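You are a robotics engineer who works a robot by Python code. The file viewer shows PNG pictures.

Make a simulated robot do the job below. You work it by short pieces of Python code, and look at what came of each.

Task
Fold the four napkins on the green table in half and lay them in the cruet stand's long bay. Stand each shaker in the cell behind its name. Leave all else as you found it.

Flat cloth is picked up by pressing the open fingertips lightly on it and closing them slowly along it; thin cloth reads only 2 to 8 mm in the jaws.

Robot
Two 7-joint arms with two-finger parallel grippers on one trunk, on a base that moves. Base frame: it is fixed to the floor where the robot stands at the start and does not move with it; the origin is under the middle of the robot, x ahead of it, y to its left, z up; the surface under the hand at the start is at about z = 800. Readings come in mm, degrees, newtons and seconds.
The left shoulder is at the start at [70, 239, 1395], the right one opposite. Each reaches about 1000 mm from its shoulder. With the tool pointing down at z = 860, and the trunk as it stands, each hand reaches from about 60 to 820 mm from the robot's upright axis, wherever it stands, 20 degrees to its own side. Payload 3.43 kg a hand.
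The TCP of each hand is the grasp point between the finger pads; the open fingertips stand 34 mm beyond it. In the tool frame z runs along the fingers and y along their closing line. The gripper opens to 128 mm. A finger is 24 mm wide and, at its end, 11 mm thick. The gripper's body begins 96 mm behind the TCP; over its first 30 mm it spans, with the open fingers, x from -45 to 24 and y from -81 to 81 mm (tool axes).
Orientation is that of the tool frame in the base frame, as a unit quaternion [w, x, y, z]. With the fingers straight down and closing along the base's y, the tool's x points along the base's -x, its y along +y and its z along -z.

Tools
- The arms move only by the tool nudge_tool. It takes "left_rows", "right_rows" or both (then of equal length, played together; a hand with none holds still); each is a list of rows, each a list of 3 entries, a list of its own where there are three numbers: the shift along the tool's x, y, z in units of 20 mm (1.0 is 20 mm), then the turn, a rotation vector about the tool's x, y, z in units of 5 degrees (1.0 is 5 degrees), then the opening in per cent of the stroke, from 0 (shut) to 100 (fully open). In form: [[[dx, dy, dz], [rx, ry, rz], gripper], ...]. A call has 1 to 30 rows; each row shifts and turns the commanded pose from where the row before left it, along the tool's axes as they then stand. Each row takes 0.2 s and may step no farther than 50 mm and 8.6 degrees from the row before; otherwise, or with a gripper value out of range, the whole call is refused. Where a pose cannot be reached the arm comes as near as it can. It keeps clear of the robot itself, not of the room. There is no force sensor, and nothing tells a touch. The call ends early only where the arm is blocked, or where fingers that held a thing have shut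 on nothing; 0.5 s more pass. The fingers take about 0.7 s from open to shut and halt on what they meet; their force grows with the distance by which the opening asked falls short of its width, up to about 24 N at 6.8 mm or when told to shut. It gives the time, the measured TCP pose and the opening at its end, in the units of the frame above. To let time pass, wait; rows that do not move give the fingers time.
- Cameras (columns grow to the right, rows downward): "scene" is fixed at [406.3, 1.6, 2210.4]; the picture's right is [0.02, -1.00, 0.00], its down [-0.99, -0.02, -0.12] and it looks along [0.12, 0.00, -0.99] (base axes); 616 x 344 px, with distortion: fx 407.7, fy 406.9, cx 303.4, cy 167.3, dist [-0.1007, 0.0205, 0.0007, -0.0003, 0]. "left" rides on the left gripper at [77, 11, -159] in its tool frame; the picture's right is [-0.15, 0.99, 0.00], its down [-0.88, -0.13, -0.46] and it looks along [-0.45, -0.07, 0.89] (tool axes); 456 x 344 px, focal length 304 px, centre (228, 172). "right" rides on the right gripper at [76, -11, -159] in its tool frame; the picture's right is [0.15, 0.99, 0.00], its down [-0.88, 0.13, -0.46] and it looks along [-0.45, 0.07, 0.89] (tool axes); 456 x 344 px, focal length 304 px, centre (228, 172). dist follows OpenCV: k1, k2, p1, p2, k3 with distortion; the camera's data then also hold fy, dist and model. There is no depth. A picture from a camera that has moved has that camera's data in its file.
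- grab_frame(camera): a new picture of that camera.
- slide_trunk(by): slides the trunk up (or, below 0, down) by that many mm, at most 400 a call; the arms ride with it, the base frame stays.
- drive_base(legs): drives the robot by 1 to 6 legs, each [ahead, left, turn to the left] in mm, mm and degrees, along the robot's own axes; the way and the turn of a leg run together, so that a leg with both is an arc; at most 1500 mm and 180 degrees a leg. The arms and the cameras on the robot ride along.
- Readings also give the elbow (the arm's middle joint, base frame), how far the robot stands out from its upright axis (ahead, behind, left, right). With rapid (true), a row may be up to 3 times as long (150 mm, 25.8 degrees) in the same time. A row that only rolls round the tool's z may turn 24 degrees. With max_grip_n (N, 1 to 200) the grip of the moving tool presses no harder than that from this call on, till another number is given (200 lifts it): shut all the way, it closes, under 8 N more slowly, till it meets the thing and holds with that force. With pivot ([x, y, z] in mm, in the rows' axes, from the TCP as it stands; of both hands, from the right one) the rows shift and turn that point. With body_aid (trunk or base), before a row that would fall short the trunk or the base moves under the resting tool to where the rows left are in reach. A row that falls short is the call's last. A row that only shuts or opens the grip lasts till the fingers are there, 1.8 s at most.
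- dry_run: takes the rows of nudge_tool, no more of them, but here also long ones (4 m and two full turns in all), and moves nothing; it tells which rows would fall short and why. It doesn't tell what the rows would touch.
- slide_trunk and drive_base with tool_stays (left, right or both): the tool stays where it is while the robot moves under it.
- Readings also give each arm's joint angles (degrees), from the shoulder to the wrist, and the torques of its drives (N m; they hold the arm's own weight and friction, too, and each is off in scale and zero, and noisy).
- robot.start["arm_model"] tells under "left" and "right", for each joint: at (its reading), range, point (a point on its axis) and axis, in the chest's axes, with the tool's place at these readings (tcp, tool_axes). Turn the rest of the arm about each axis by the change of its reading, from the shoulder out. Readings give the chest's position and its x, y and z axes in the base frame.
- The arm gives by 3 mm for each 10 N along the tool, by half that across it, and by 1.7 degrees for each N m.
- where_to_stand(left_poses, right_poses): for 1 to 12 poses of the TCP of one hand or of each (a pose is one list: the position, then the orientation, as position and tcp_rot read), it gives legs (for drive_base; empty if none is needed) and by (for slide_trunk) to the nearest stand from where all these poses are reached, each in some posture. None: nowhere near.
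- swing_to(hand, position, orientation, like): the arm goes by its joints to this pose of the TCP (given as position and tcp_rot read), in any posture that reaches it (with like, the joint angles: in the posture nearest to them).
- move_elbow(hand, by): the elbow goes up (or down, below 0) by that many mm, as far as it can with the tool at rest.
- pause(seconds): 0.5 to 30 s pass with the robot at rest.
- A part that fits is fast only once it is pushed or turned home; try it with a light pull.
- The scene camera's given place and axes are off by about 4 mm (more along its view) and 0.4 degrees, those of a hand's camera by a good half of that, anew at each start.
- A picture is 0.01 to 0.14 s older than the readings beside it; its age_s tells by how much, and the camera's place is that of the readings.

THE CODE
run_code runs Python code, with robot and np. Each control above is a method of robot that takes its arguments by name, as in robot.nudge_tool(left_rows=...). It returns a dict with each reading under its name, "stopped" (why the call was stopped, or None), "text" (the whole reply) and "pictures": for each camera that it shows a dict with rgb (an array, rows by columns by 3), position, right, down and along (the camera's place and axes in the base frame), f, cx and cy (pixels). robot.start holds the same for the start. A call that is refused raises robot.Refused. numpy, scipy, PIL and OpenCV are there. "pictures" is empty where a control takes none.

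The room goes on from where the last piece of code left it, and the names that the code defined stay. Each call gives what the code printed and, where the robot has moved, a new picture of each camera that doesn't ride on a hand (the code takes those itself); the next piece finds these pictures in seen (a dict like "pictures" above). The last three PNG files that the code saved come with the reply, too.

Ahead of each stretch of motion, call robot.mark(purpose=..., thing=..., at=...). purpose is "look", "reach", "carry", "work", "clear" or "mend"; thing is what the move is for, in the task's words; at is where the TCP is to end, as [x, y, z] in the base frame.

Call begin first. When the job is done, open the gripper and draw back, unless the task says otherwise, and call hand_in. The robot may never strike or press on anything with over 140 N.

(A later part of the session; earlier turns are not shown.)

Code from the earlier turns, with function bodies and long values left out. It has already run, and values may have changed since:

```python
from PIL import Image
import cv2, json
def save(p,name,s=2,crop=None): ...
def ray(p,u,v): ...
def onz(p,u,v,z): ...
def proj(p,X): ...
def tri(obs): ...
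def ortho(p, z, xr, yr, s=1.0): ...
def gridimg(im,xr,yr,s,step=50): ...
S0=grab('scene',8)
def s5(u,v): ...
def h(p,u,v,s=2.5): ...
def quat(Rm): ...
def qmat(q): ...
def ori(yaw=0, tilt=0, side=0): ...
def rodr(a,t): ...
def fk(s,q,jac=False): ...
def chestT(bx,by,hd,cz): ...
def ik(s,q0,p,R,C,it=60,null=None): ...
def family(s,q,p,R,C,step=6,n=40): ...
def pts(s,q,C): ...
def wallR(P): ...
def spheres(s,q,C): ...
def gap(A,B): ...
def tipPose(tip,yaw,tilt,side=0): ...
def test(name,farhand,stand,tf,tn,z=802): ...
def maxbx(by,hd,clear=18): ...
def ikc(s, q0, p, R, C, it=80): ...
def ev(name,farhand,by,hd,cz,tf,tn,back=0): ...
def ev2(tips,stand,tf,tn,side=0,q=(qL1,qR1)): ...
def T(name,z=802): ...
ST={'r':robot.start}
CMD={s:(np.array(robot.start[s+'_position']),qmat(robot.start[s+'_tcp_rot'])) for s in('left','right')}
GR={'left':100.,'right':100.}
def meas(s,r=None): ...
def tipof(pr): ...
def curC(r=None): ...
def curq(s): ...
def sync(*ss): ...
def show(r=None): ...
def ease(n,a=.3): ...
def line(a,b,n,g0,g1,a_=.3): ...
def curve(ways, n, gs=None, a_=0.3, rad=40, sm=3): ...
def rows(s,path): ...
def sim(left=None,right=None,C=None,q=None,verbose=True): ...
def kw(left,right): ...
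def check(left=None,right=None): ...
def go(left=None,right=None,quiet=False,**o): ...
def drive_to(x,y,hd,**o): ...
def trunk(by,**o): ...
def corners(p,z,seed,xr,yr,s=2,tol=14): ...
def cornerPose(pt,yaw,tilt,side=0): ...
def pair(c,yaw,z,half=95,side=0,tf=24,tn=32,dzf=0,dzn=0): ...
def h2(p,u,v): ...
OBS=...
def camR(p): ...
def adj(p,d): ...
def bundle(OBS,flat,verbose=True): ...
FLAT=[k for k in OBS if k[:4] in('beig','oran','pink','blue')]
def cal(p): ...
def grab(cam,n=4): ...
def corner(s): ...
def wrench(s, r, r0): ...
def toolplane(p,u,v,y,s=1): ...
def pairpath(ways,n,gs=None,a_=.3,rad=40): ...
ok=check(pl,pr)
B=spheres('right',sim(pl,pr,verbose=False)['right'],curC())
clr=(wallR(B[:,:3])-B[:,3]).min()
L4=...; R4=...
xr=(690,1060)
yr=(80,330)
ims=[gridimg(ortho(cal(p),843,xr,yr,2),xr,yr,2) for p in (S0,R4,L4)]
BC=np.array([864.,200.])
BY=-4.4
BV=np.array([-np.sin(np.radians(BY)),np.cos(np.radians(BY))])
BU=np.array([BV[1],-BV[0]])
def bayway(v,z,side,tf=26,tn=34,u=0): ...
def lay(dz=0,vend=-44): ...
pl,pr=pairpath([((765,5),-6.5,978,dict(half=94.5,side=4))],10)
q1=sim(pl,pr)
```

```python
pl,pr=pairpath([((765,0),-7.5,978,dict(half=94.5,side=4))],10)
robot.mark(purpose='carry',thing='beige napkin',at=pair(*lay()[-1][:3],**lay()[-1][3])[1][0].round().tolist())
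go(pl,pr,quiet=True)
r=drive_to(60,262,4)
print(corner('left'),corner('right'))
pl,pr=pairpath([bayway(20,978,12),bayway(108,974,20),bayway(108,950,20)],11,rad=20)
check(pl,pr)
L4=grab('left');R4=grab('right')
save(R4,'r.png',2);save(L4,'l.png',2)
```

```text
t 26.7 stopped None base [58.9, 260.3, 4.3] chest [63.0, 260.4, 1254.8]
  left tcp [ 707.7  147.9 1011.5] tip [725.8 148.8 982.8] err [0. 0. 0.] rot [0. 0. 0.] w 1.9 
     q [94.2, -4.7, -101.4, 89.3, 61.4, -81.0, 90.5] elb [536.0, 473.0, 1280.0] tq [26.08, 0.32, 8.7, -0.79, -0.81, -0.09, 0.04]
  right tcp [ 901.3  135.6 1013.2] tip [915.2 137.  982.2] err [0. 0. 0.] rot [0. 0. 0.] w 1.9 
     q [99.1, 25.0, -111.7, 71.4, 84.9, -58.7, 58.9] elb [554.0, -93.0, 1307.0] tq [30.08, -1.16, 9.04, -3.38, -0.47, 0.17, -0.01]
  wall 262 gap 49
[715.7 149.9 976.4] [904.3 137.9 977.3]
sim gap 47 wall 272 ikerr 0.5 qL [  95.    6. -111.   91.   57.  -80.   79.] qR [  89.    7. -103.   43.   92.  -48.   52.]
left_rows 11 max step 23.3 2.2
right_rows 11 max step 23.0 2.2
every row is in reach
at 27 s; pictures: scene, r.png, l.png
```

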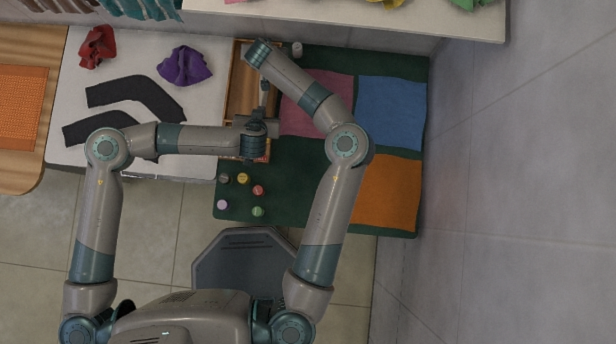

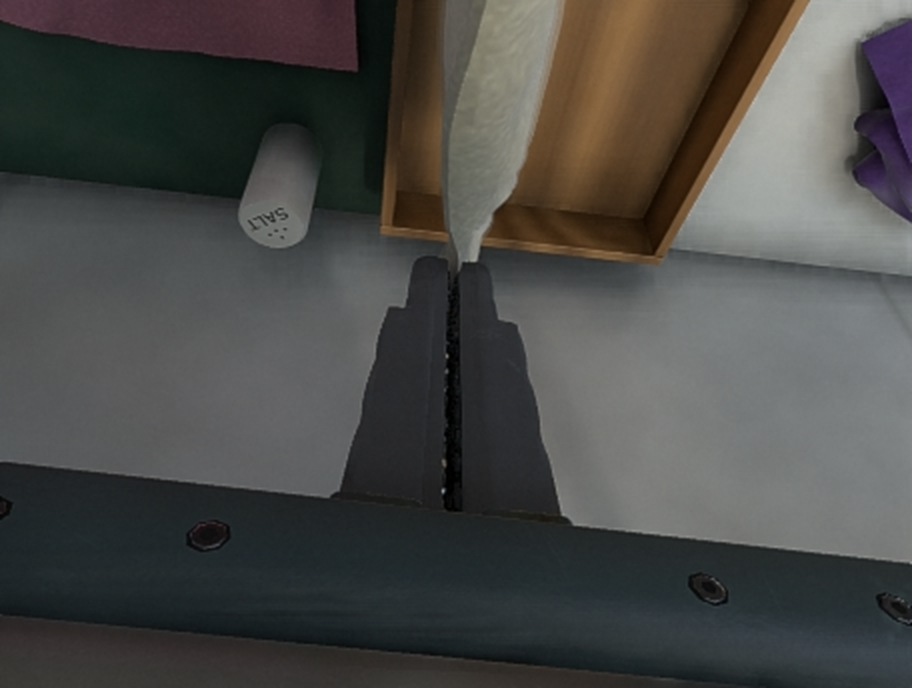

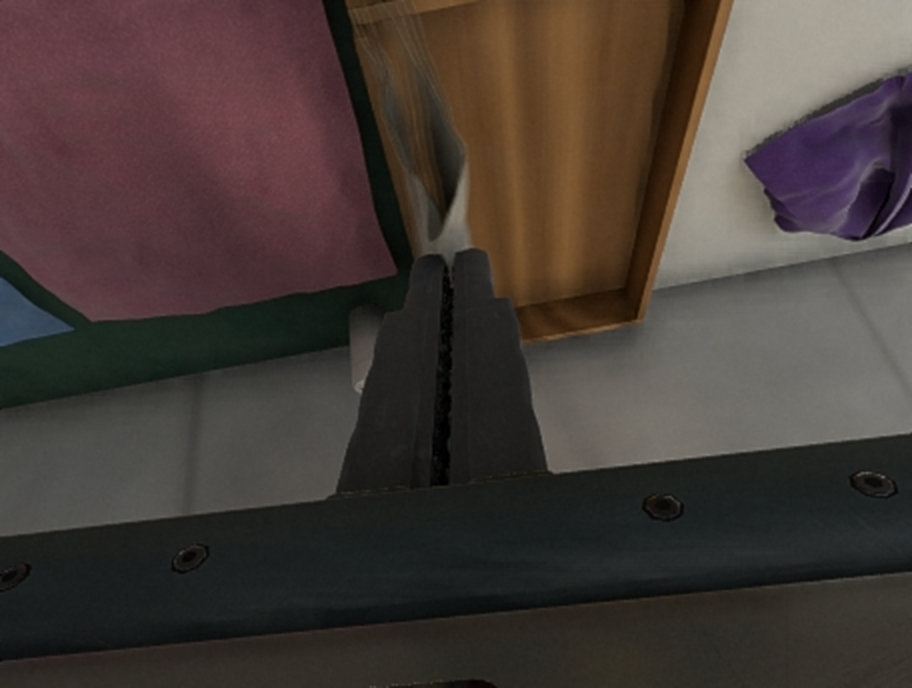

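```python
show()
def lay(dz=0,vend=-44): return [bayway(104,938,20),bayway(72,921+dz,20),bayway(14,878+dz,18),bayway(vend+19,838+dz,16),bayway(vend,818+dz,15)]
def pp2(start,ways,n,rad=25,a_=.3,g=0):
    PP=[pair(*w[:3],**w[3]) for w in ways]; gs=[g]*(len(ways)+1)
    return curve([start[0]]+[p[0] for p in PP],n,gs,a_,rad),curve([start[1]]+[p[1] for p in PP],n,gs,a_,rad)
a1,b1=pp2((CMD['left'],CMD['right']),[bayway(20,977,12),bayway(104,972,20),bayway(110,946,20)],11,rad=18)
a2,b2=pp2((a1[-1][:2],b1[-1][:2]),lay(),16,rad=12,a_=.2)
pl,pr=a1+a2,b1+b2
if check(pl,pr):
    robot.mark(purpose='carry',thing='beige napkin',at=pr[-1][0].round().tolist())
    go(pl,pr); print(corner('left'),corner('right'))
    L4=grab('left',2);R4=grab('right',2)
    save(R4,'r.png',2);save(L4,'l.png',2); save(grab('scene'),'s.png',7,(205,25,335,175))
```

```text
t 26.7 stopped None base [58.9, 260.3, 4.3] chest [63.0, 260.4, 1254.8]
  left tcp [ 707.7  147.9 1011.5] tip [725.8 148.8 982.8] err [0. 0. 0.] rot [0. 0. 0.] w 1.9 
     q [94.2, -4.7, -101.4, 89.3, 61.4, -81.0, 90.5] elb [536.0, 473.0, 1280.0] tq [26.08, 0.32, 8.7, -0.79, -0.81, -0.09, 0.04]
  right tcp [ 901.3  135.6 1013.2] tip [915.2 137.  982.2] err [0. 0. 0.] rot [0. 0. 0.] w 1.9 
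     q [99.1, 25.0, -111.7, 71.4, 84.9, -58.7, 58.9] elb [554.0, -93.0, 1307.0] tq [30.08, -1.16, 9.04, -3.38, -0.47, 0.17, -0.01]
  wall 262 gap 49
sim gap 47 wall 272 ikerr 0.5 qL [  81.  -13. -114.   67.   51.  -74.   82.] qR [  80.   19. -107.   49.   88.  -40.   46.]
left_rows 27 max step 23.2 2.3
right_rows 27 max step 22.9 2.3
every row is in reach
t 35.5 stopped None base [58.9, 260.3, 4.3] chest [63.5, 261.3, 1254.0]
  left tcp [755.2 155.5 851.4] tip [774.7 161.3 824.2] err [ 0.5  0.3 -0.3] rot [ 0.  -0.1  0.1] w 1.9 
     q [80.7, -13.0, -113.3, 67.9, 50.7, -74.7, 82.7] elb [520.0, 413.0, 1175.0] tq [25.93, -2.88, 7.18, 0.07, -0.82, -0.24, 0.09]
  right tcp [949.1 141.  852.3] tip [964.5 147.8 822.7] err [ 1.1  0.9 -0.3] rot [0.  0.2 0.1] w 1.9 
     q [80.5, 20.4, -106.1, 50.5, 86.8, -40.3, 47.7] elb [559.0, -59.0, 1178.0] tq [32.31, 1.65, 6.43, -2.04, -0.47, 0.41, 0.1]
  wall 298 gap 49
[765.  163.8 817.7] [953.8 150.  817.7]
at 36 s; pictures: scene, r.png, l.png, s.png
```

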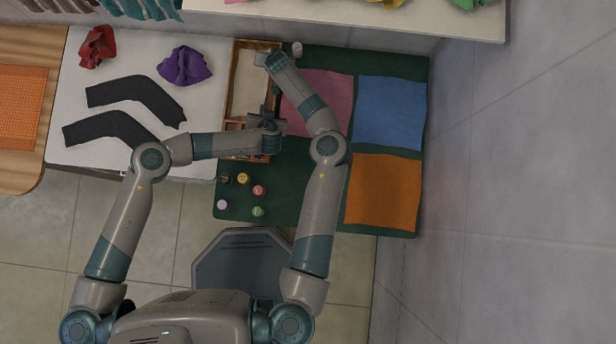

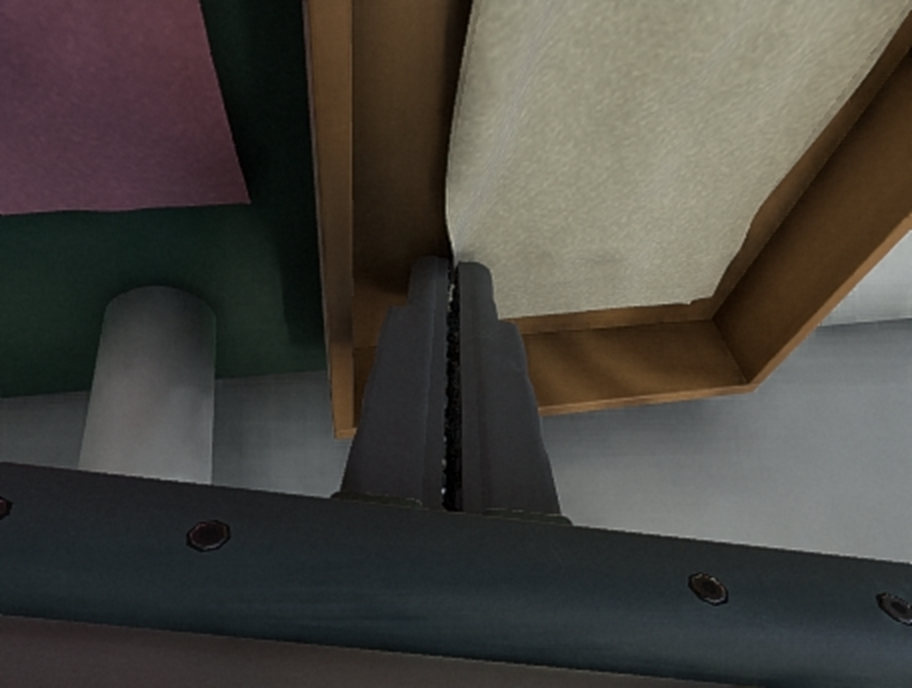

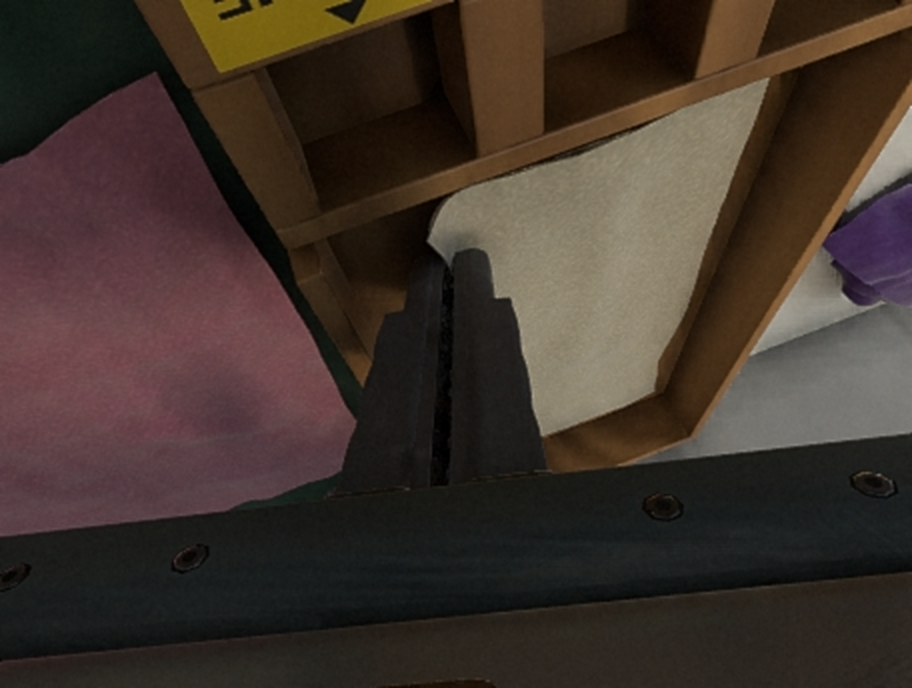

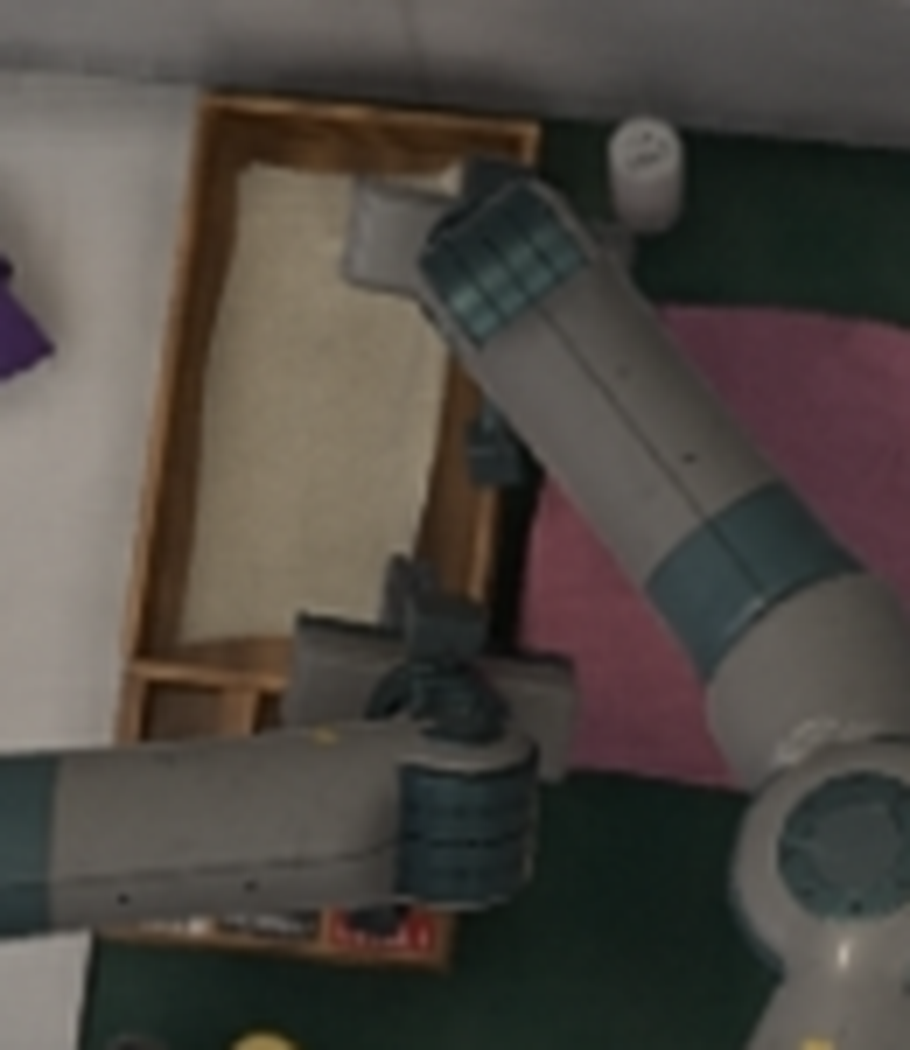

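```python
def release(vend,z0,nxt,n=7,gopen=35):
    # open a little while easing up, then rise clear and flow on to nxt (pair of poses)
    w0=pair(*bayway(vend,z0+1,15)[:3],**bayway(vend,z0+1,15)[3]); w1=pair(*bayway(vend,z0+3,15)[:3],**bayway(vend,z0+3,15)[3])
    w2=pair(*bayway(vend-4,z0+60,14)[:3],**bayway(vend-4,z0+60,14)[3]); out=[]
    for i in (0,1):
        a=[(*w0[i],13),(w0[i][0]*.5+w1[i][0]*.5,w0[i][1],13),(*w1[i],13)]
        out.append(a+curve([w1[i],w2[i]]+[x[i] for x in nxt],n,[13,13]+[gopen]*len(nxt),rad=20))
    return out
PINK=((793.2,-23.3),-5.96)
pl,pr=release(-44,818,[pair((793.2,-23.3+115),-5.96+2,895)],8)
if check(pl,pr):
    robot.mark(purpose='clear',thing='beige napkin',at=pr[-1][0].round().tolist())
    go(pl,pr)
    L4=grab('left',2);R4=grab('right',2)
    save(R4,'r.png',2);save(L4,'l.png',2); save(grab('scene'),'s.png',7,(205,25,335,175))
```

```text
sim gap 47 wall 240 ikerr 0.5 qL [  85.   -9. -104.   84.   53.  -77.   94.] qR [  94.   28. -115.   74.   77.  -55.   62.]
left_rows 11 max step 23.4 3.8
right_rows 11 max step 23.1 3.9
every row is in reach
t 38.8 stopped None base [58.9, 260.3, 4.3] chest [63.2, 261.0, 1255.0]
  left tcp [688.7  99.7 929.6] tip [706.8  98.5 900.9] err [ 0.1  0.8 -0.6] rot [ 0.  -0.3  0. ] w 44.8 
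     q [85.4, -9.6, -104.2, 84.8, 53.1, -76.9, 94.9] elb [530.0, 436.0, 1214.0] tq [24.65, -2.04, 8.72, 0.31, -0.8, -0.08, 0.06]
  right tcp [882.5  86.  931.5] tip [896.4  85.1 900.5] err [-0.6  0.5  0.6] rot [ 0.1 -0.3  0. ] w 44.8 
     q [94.6, 28.7, -116.2, 75.6, 76.8, -54.7, 63.9] elb [548.0, -120.0, 1272.0] tq [29.02, -0.67, 8.55, -2.87, -0.51, 0.03, 0.0]
  wall 235 gap 49
at 39 s; pictures: scene, r.png, l.png, s.png
```

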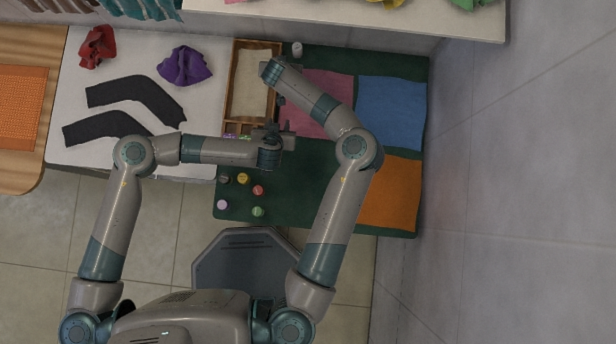

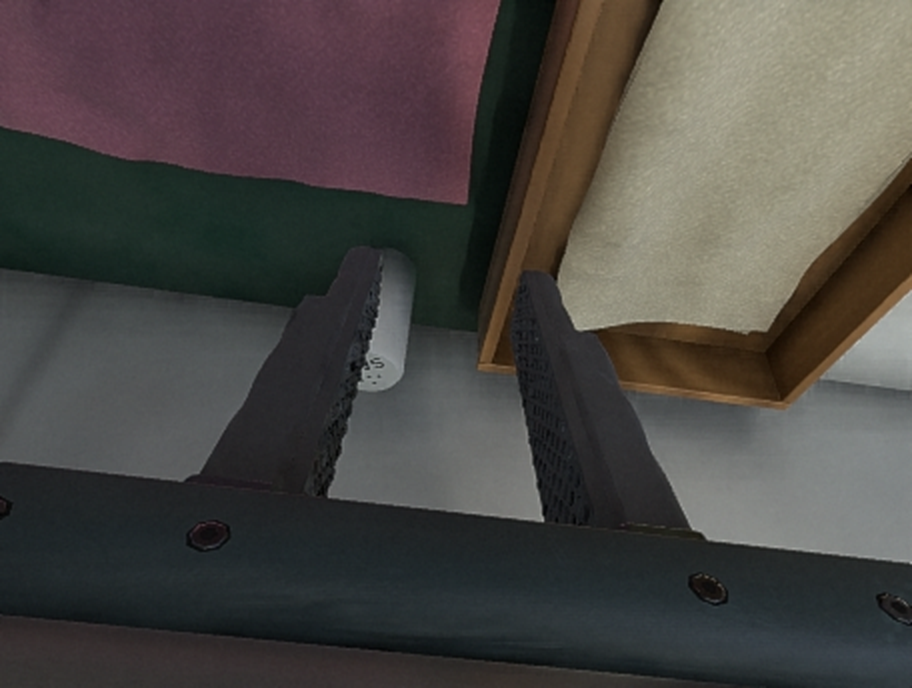

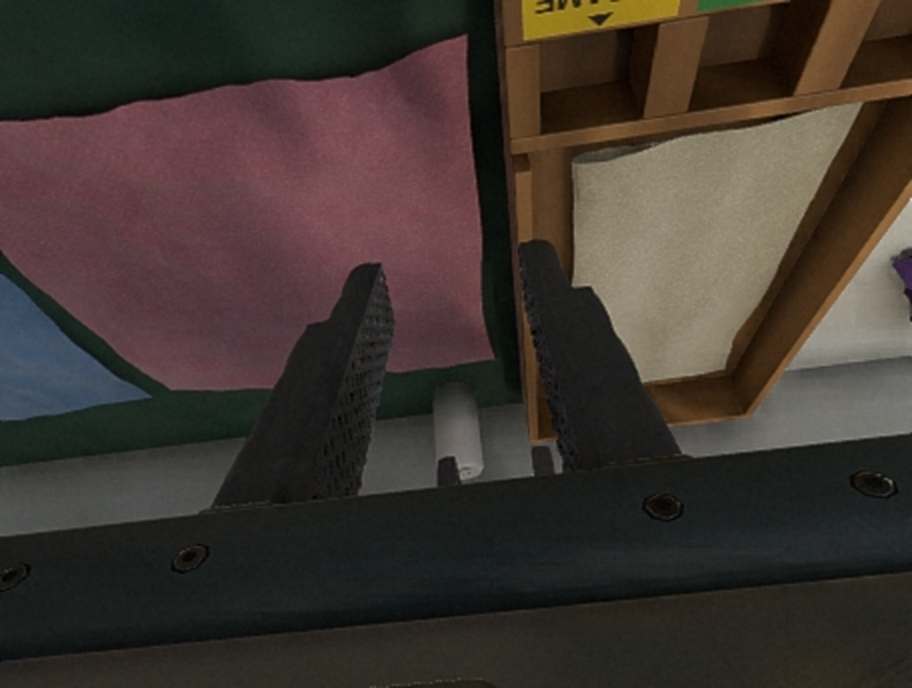

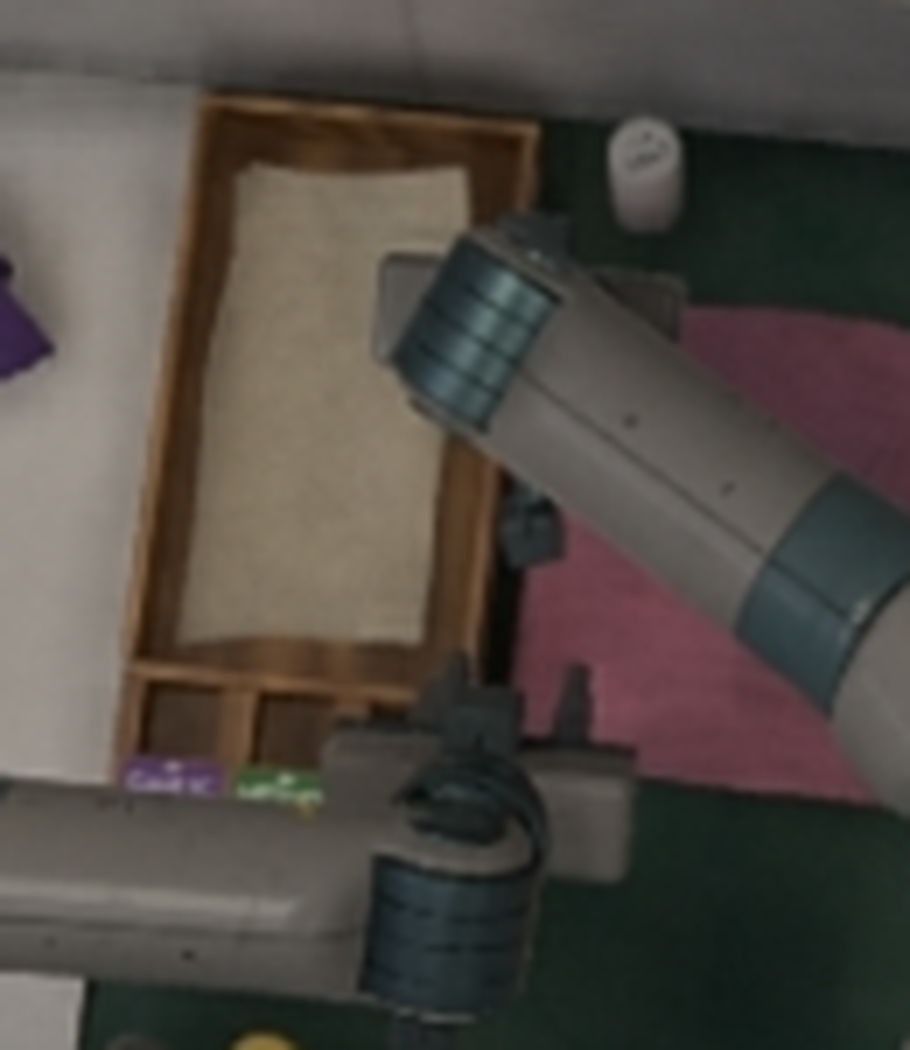

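```python
OBS['pinkFL']+= [h2(R4,467,204),h2(L4,494,359)]; OBS['pinkNL'].append(h2(L4,467,35)); OBS['pinkFR'].append(h2(L4,170,390)); OBS['blueFL'].append(h2(L4,153,397)); OBS['sesArrow'].append(h2(L4,600,19))
PT=bundle(OBS,FLAT,False)
def nap(n):
    NL,NR,FL,FR=[PT[n+k][:2] for k in('NL','NR','FL','FR')]; d=(FL+FR-NL-NR)/2; return ((NL+NR+FL+FR)/4).round(1),round(float(np.degrees(np.arctan2(d[1],d[0]))),2)
for n in('pink','blue','orange'): print(n,nap(n),[PT[n+k].round(1) for k in('NL','NR','FL','FR')])
PINK=nap('pink')
def approach(N,n=9,via=(),**k):
    A=pair(*N,835,**k);B=pair(*N,806,**k);Cc=pair(*N,799.5,**k); out=[]
    for i,s in enumerate(('left','right')):
        out.append(curve([CMD[s]]+[v[i] for v in via]+[A[i],B[i]],n,[GR[s]]+[35]*(2+len(via)),rad=20)+line(B[i],Cc[i],2,35,35))
    return out
pl,pr=approach(PINK,via=[pair((793,10),PINK[1],880)])
check(pl,pr)
```

```text
pink (array([794.9, -23.1]), -5.78) [array([680.7, 114. , 802.1]), array([ 657.6, -134.7,  801.6]), array([934.1,  87.9, 802.4]), array([ 907.3, -159.6,  801.4])]
blue (array([ 775.6, -288.9]), -5.28) [array([ 661.2, -151.9,  801.7]), array([ 639.9, -402.8,  801.9]), array([ 911.8, -176.5,  801.7]), array([ 889.5, -424.4,  801.7])]
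orange (array([ 491.4, -268.1]), -5.92) [array([ 378.6, -131.3,  802.2]), array([ 355.2, -379. ,  801.7]), array([ 627.4, -155.8,  801.4]), array([ 604.4, -406.1,  801.7])]
sim gap 27 wall 184 ikerr 149.1 qL [  68.  -19. -102.   58.   45.  -78.   86.] qR [  86.   35. -118.   67.   77.  -44.   55.]
left_rows 11 max step 23.7 0.5
right_rows 11 max step 24.5 0.5
left hand would fall short: row 7, 8, 9, 11 (row 7: joint 2 at its end (1 is at the shoulder); short by 20.0 mm and 0.0 degrees; no clear posture reaches the last pose from here; it does with the base -71.0 mm ahead and -71.0 to the left; it does with the tool turned by [-13.0, 1.0, -8.0] degrees about the base axes; with body_aid the robot looks for a place from which the rows are in reach)
at 39 s; pictures: scene
```

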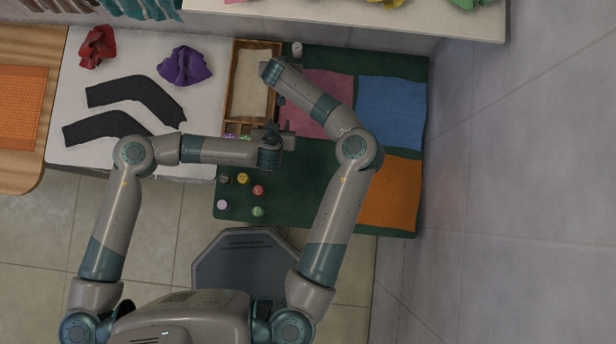

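```python
robot.mark(purpose='reach',thing='pink napkin',at=pair(*PINK,800)[1][0].round().tolist())
drive_to(51,152,3.3)
pl,pr=approach(PINK,n=6)
def pinch(N,**k):
    out=[[],[]]; gs=[31.5,28,24.5,21,17.5,14,10.5,0,0,0]
    for j,g in enumerate(gs):
        P=pair(*N,799.5+0.03*(j+1),**k)
        for i in(0,1): out[i].append((*P[i],g))
    return out
if check(pl,pr):
    r0=ST['r']; r=go(pl,pr)
    for s in('left','right'): print(s,corner(s),wrench(s,r,r0).round(1))
```

```text
t 40.8 stopped None base [49.7, 157.7, 3.5] chest [56.2, 152.6, 1255.0]
  left tcp [679.7 -18.7 930.1] tip [697.8 -20.3 901.4] err [0. 0. 0.] rot [0. 0. 0.] w 44.8 
     q [85.4, -9.5, -104.1, 84.8, 53.1, -76.8, 94.8] elb [526.0, 320.0, 1214.0] tq [24.54, -2.94, 9.07, 0.37, -0.76, 0.06, -0.08]
  right tcp [873.1 -35.7 931.7] tip [887.  -36.8 900.7] err [0. 0. 0.] rot [0. 0. 0.] w 44.8 
     q [94.5, 28.5, -116.1, 75.4, 76.9, -54.8, 63.8] elb [535.0, -236.0, 1272.0] tq [29.75, 0.99, 7.62, -2.25, -0.61, 0.0, 0.02]
  wall 119 gap 49
sim gap 49 wall 126 ikerr 0.4 qL [  77.  -10. -110.   76.   47.  -69.   93.] qR [  85.   23. -117.   63.   75.  -48.   62.]
left_rows 8 max step 19.2 0.3
right_rows 8 max step 19.3 0.3
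every row is in reach
t 42.7 stopped None base [49.7, 157.7, 3.4] chest [55.4, 152.0, 1254.6]
  left tcp [689.9 -13.1 836.3] tip [708.  -14.8 807.6] err [-0.7 -0.6  1.6] rot [ 0.  -0.3  0.3] w 44.8 
     q [77.3, -10.2, -109.3, 77.3, 46.4, -69.9, 94.1] elb [515.0, 315.0, 1153.0] tq [22.73, -3.63, 7.47, 1.13, -0.4, 0.22, 0.05]
  right tcp [885.  -32.9 837.5] tip [898.8 -34.3 806.4] err [ 0.4 -0.7  2.1] rot [ 0.1 -0.  -0.2] w 44.8 
     q [85.4, 23.9, -116.7, 64.7, 74.5, -48.6, 63.1] elb [543.0, -204.0, 1208.0] tq [27.59, 0.65, 6.31, -2.18, -0.34, -0.04, -0.05]
  wall 151 gap 51
left [697.9 -13.8 801.2] [1.5 0.2 2.7]
right [887.9 -33.1 801.6] [-1.1 -0.3  3.7]
at 43 s; pictures: scene
```

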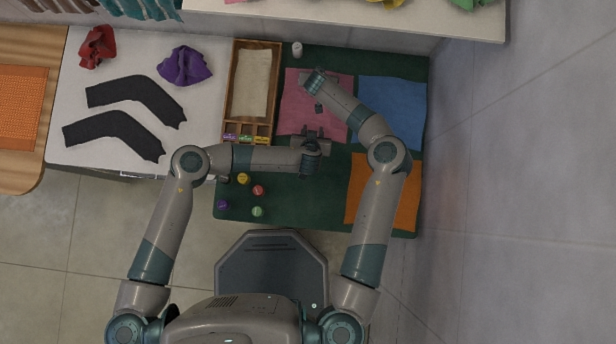

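```python
robot.mark(purpose='work',thing='pink napkin',at=CMD['right'][0].round().tolist())
go(*pinch(PINK))
def pics():
    global L4,R4,S4
    L4=grab('left',2);R4=grab('right',2);S4=grab('scene')
    Image.fromarray(np.hstack([cv2.resize(p['rgb'],None,fx=1.7,fy=1.7,interpolation=cv2.INTER_CUBIC) for p in(L4,R4)])).save('h.png'); save(S4,'s.png',4,(200,25,445,250))
pics()
```

```text
t 46.6 stopped None base [49.7, 157.7, 3.4] chest [55.0, 152.2, 1254.5]
  left tcp [690.1 -13.1 836.2] tip [708.2 -14.8 807.5] err [-0.5 -0.6  1.2] rot [ 0.2 -0.3 -0.1] w 1.9 
     q [77.3, -10.1, -109.2, 77.2, 46.4, -69.8, 93.4] elb [515.0, 315.0, 1152.0] tq [21.7, -4.38, 7.02, 1.51, -0.02, 0.39, 0.08]
  right tcp [884.8 -33.  837.4] tip [898.7 -34.3 806.4] err [ 0.2 -0.8  1.7] rot [ 0.2 -0.2 -0.3] w 1.9 
     q [85.3, 24.0, -116.5, 64.9, 74.2, -48.5, 63.3] elb [543.0, -205.0, 1207.0] tq [27.06, 0.46, 6.15, -1.95, -0.13, -0.04, 0.03]
  wall 151 gap 49
at 47 s; pictures: scene, h.png, s.png
```

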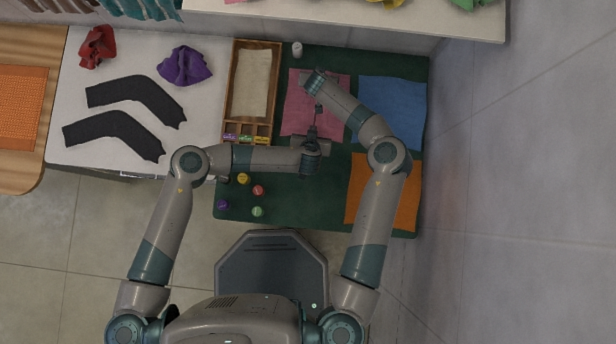

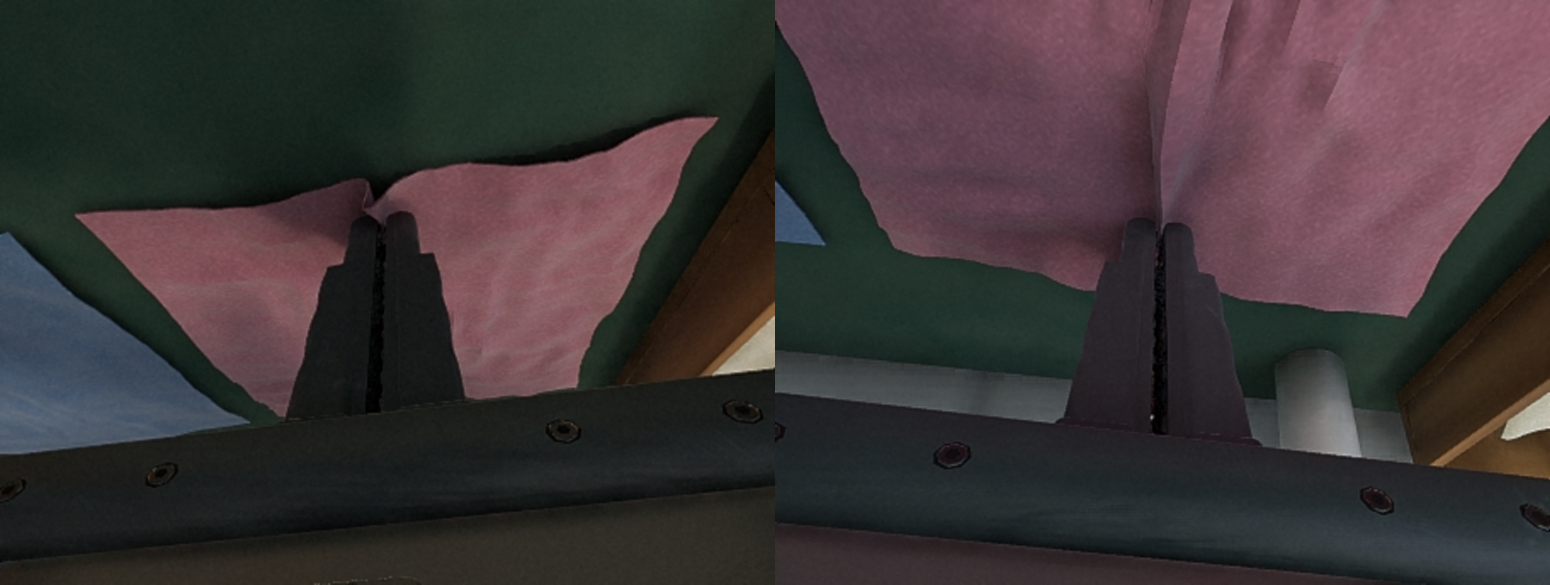

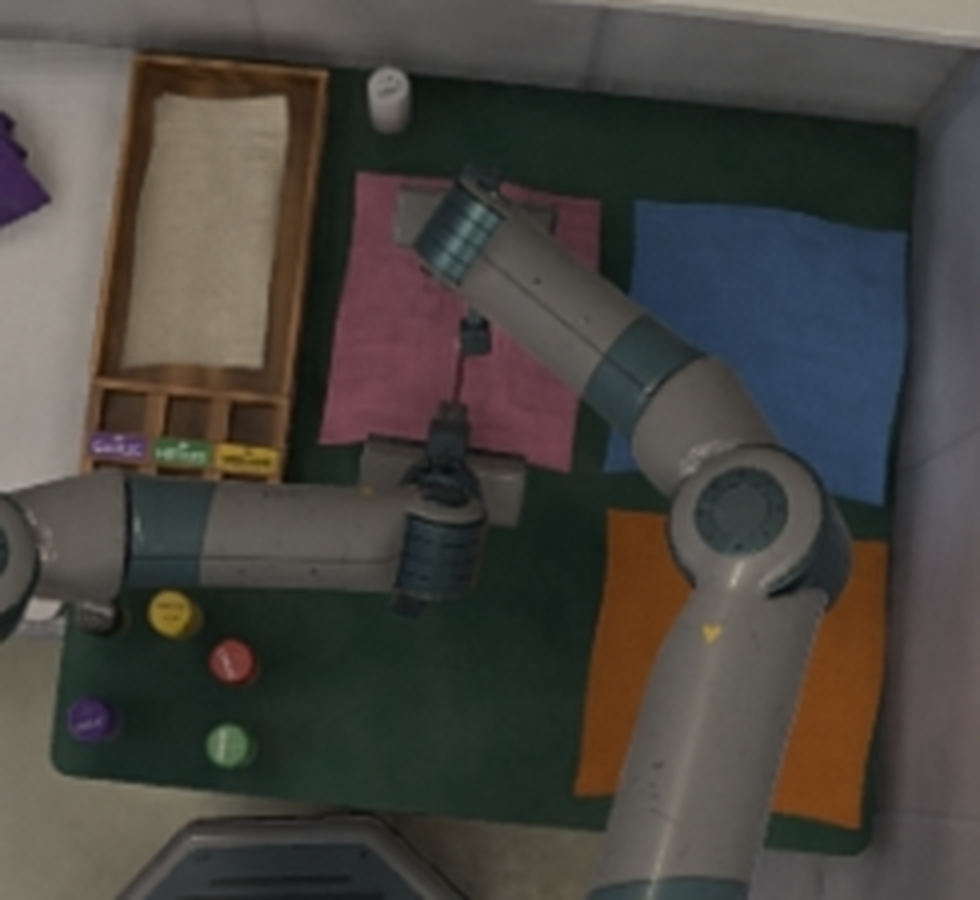

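```python
pl,pr=pairpath([((796,-21),PINK[1],900,dict(half=94.8)),((803,-5),-5.5,978,dict(half=94.5,side=5))],11)
if check(pl,pr):
    robot.mark(purpose='work',thing='pink napkin',at=pr[-1][0].round().tolist())
    r=go(pl,pr,quiet=True); print(r['left_gripper_width'],r['right_gripper_width'])
    pics()
    if not r['stopped'] and min(r['left_gripper_width'],r['right_gripper_width'])>1:
        w=lay(4)[-1]; robot.mark(purpose='carry',thing='pink napkin',at=pair(*w[:3],**w[3])[1][0].round().tolist())
        drive_to(60,262,4.2); print(corner('left'),corner('right'))
```

```text
sim gap 48 wall 126 ikerr 0.5 qL [  93.   -8. -100.   84.   61.  -82.   87.] qR [  98.   28. -111.   71.   85.  -58.   57.]
left_rows 11 max step 21.2 1.2
right_rows 11 max step 21.2 1.2
every row is in reach
1.9 1.9
t 51.5 stopped None base [59.0, 253.6, 4.2] chest [66.0, 252.7, 1254.5]
  left tcp [ 710.6  110.6 1012.6] tip [728.7 111.6 983.8] err [0. 0. 0.] rot [0. 0. 0.] w 1.9 
     q [93.4, -8.4, -100.3, 84.8, 61.6, -81.9, 87.3] elb [536.0, 436.0, 1274.0] tq [25.62, 0.9, 8.61, 0.13, -0.91, -0.12, 0.06]
  right tcp [ 904.    94.7 1013. ] tip [918.1  96.2 982.1] err [0. 0. 0.] rot [0. 0. 0.] w 1.9 
     q [98.9, 28.6, -111.0, 73.0, 84.2, -58.2, 58.7] elb [548.0, -127.0, 1303.0] tq [29.88, -1.62, 8.88, -3.34, -0.53, 0.13, 0.06]
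  wall 227 gap 47
[718.6 113.1 977.5] [907.2  97.6 977.2]
at 52 s; pictures: scene, h.png, s.png
```

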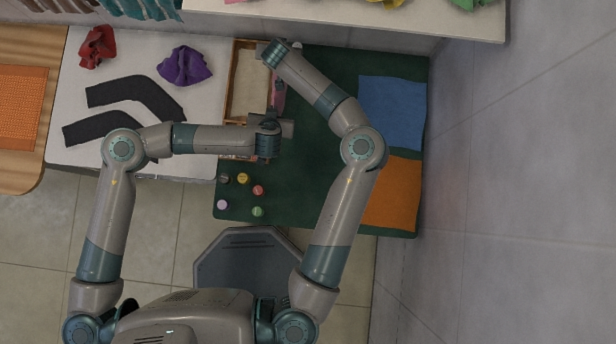

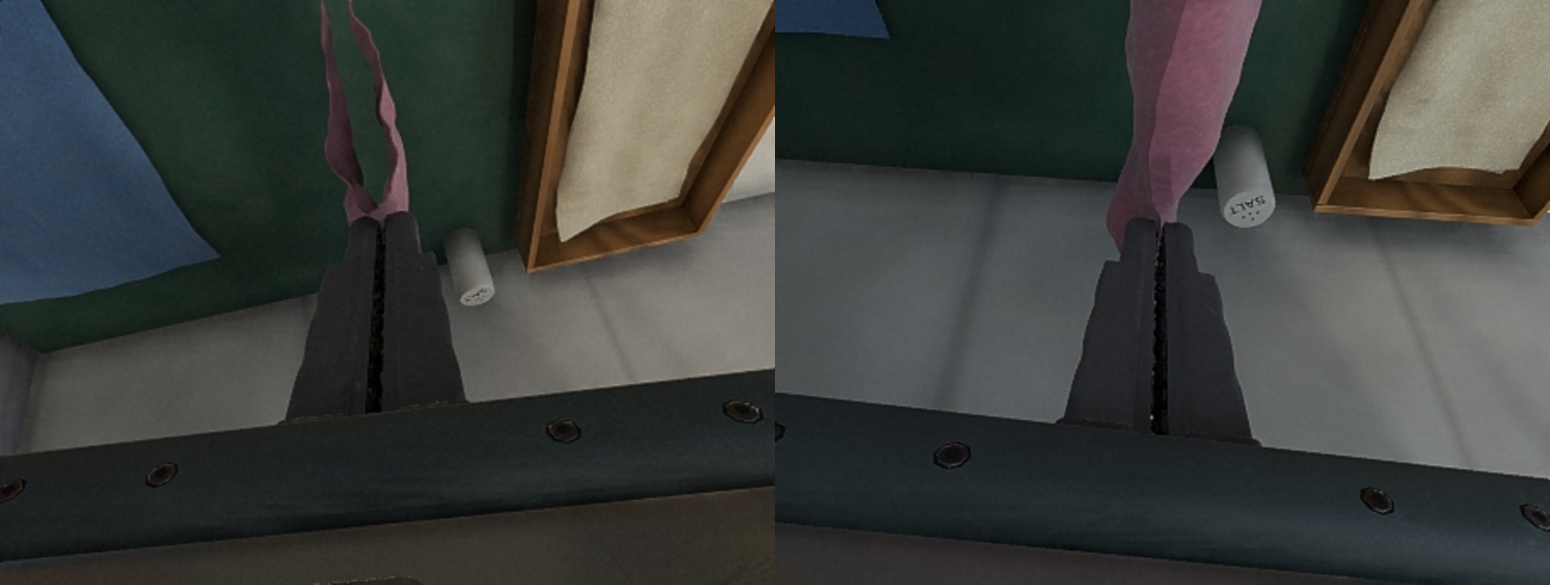

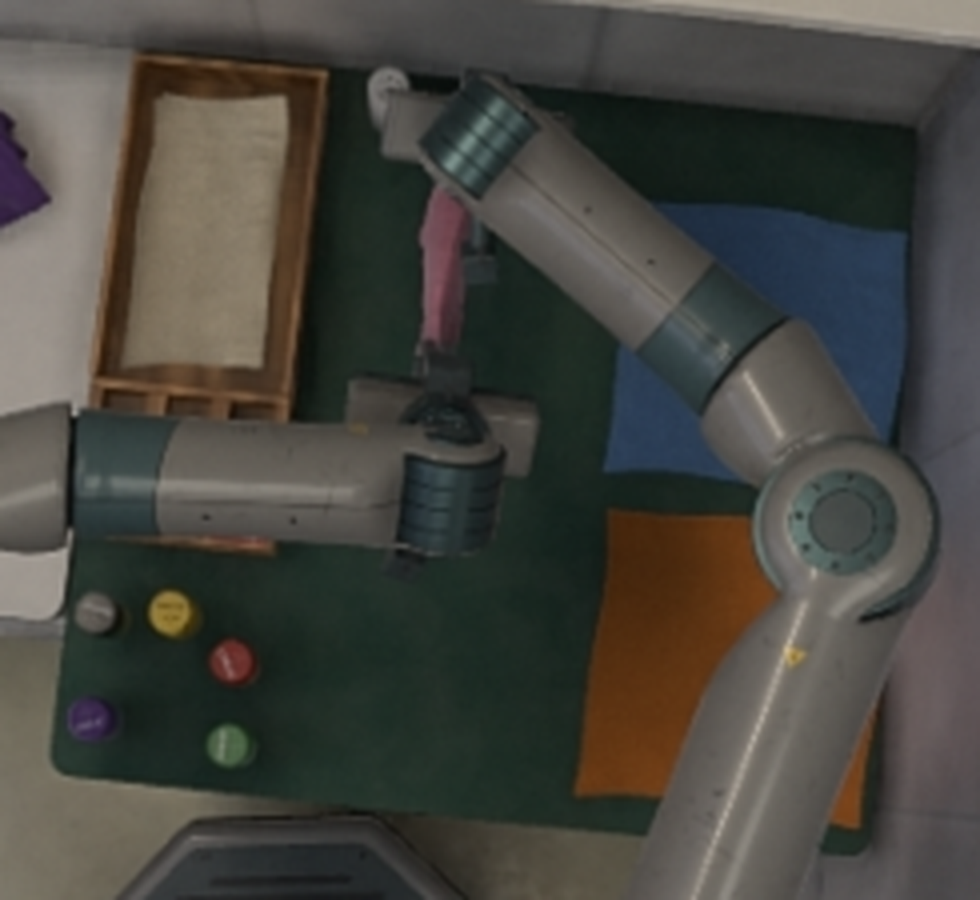

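```python
def laypath(dz,vend=-44,n1=12):
    a1,b1=pp2((CMD['left'],CMD['right']),[bayway(20,977,12),bayway(104,972,20),bayway(110,946,20)],n1,rad=18)
    a2,b2=pp2((a1[-1][:2],b1[-1][:2]),lay(dz,vend),16,rad=12,a_=.2)
    return a1+a2,b1+b2
pl,pr=laypath(7,-44)
if check(pl,pr):
    robot.mark(purpose='carry',thing='pink napkin',at=pr[-1][0].round().tolist())
    go(pl,pr); print(corner('left'),corner('right')); pics()
```

```text
sim gap 47 wall 237 ikerr 0.5 qL [  81.  -11. -112.   70.   50.  -75.   82.] qR [  81.   19. -107.   50.   87.  -41.   49.]
left_rows 28 max step 24.6 2.5
right_rows 28 max step 24.7 2.5
every row is in reach
t 59.8 stopped None base [59.1, 253.6, 4.2] chest [66.3, 253.9, 1254.5]
  left tcp [754.1 155.7 858.7] tip [773.6 161.6 831.5] err [-0.6  0.5 -0. ] rot [ 0.1 -0.1  0.1] w 1.9 
     q [81.2, -11.3, -112.4, 70.9, 50.1, -76.3, 83.3] elb [526.0, 416.0, 1179.0] tq [25.14, -3.73, 7.98, 0.2, -0.88, -0.24, -0.01]
  right tcp [948.5 140.9 859.3] tip [963.9 147.7 829.8] err [ 0.5  0.8 -0.3] rot [0.  0.1 0.1] w 1.9 
     q [81.5, 20.2, -107.0, 52.2, 86.0, -40.4, 50.1] elb [562.0, -67.0, 1184.0] tq [31.42, 0.86, 7.06, -2.33, -0.44, 0.39, 0.03]
  wall 290 gap 49
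[763.9 164.1 825. ] [953.3 149.9 824.7]
at 60 s; pictures: scene, h.png, s.png
```

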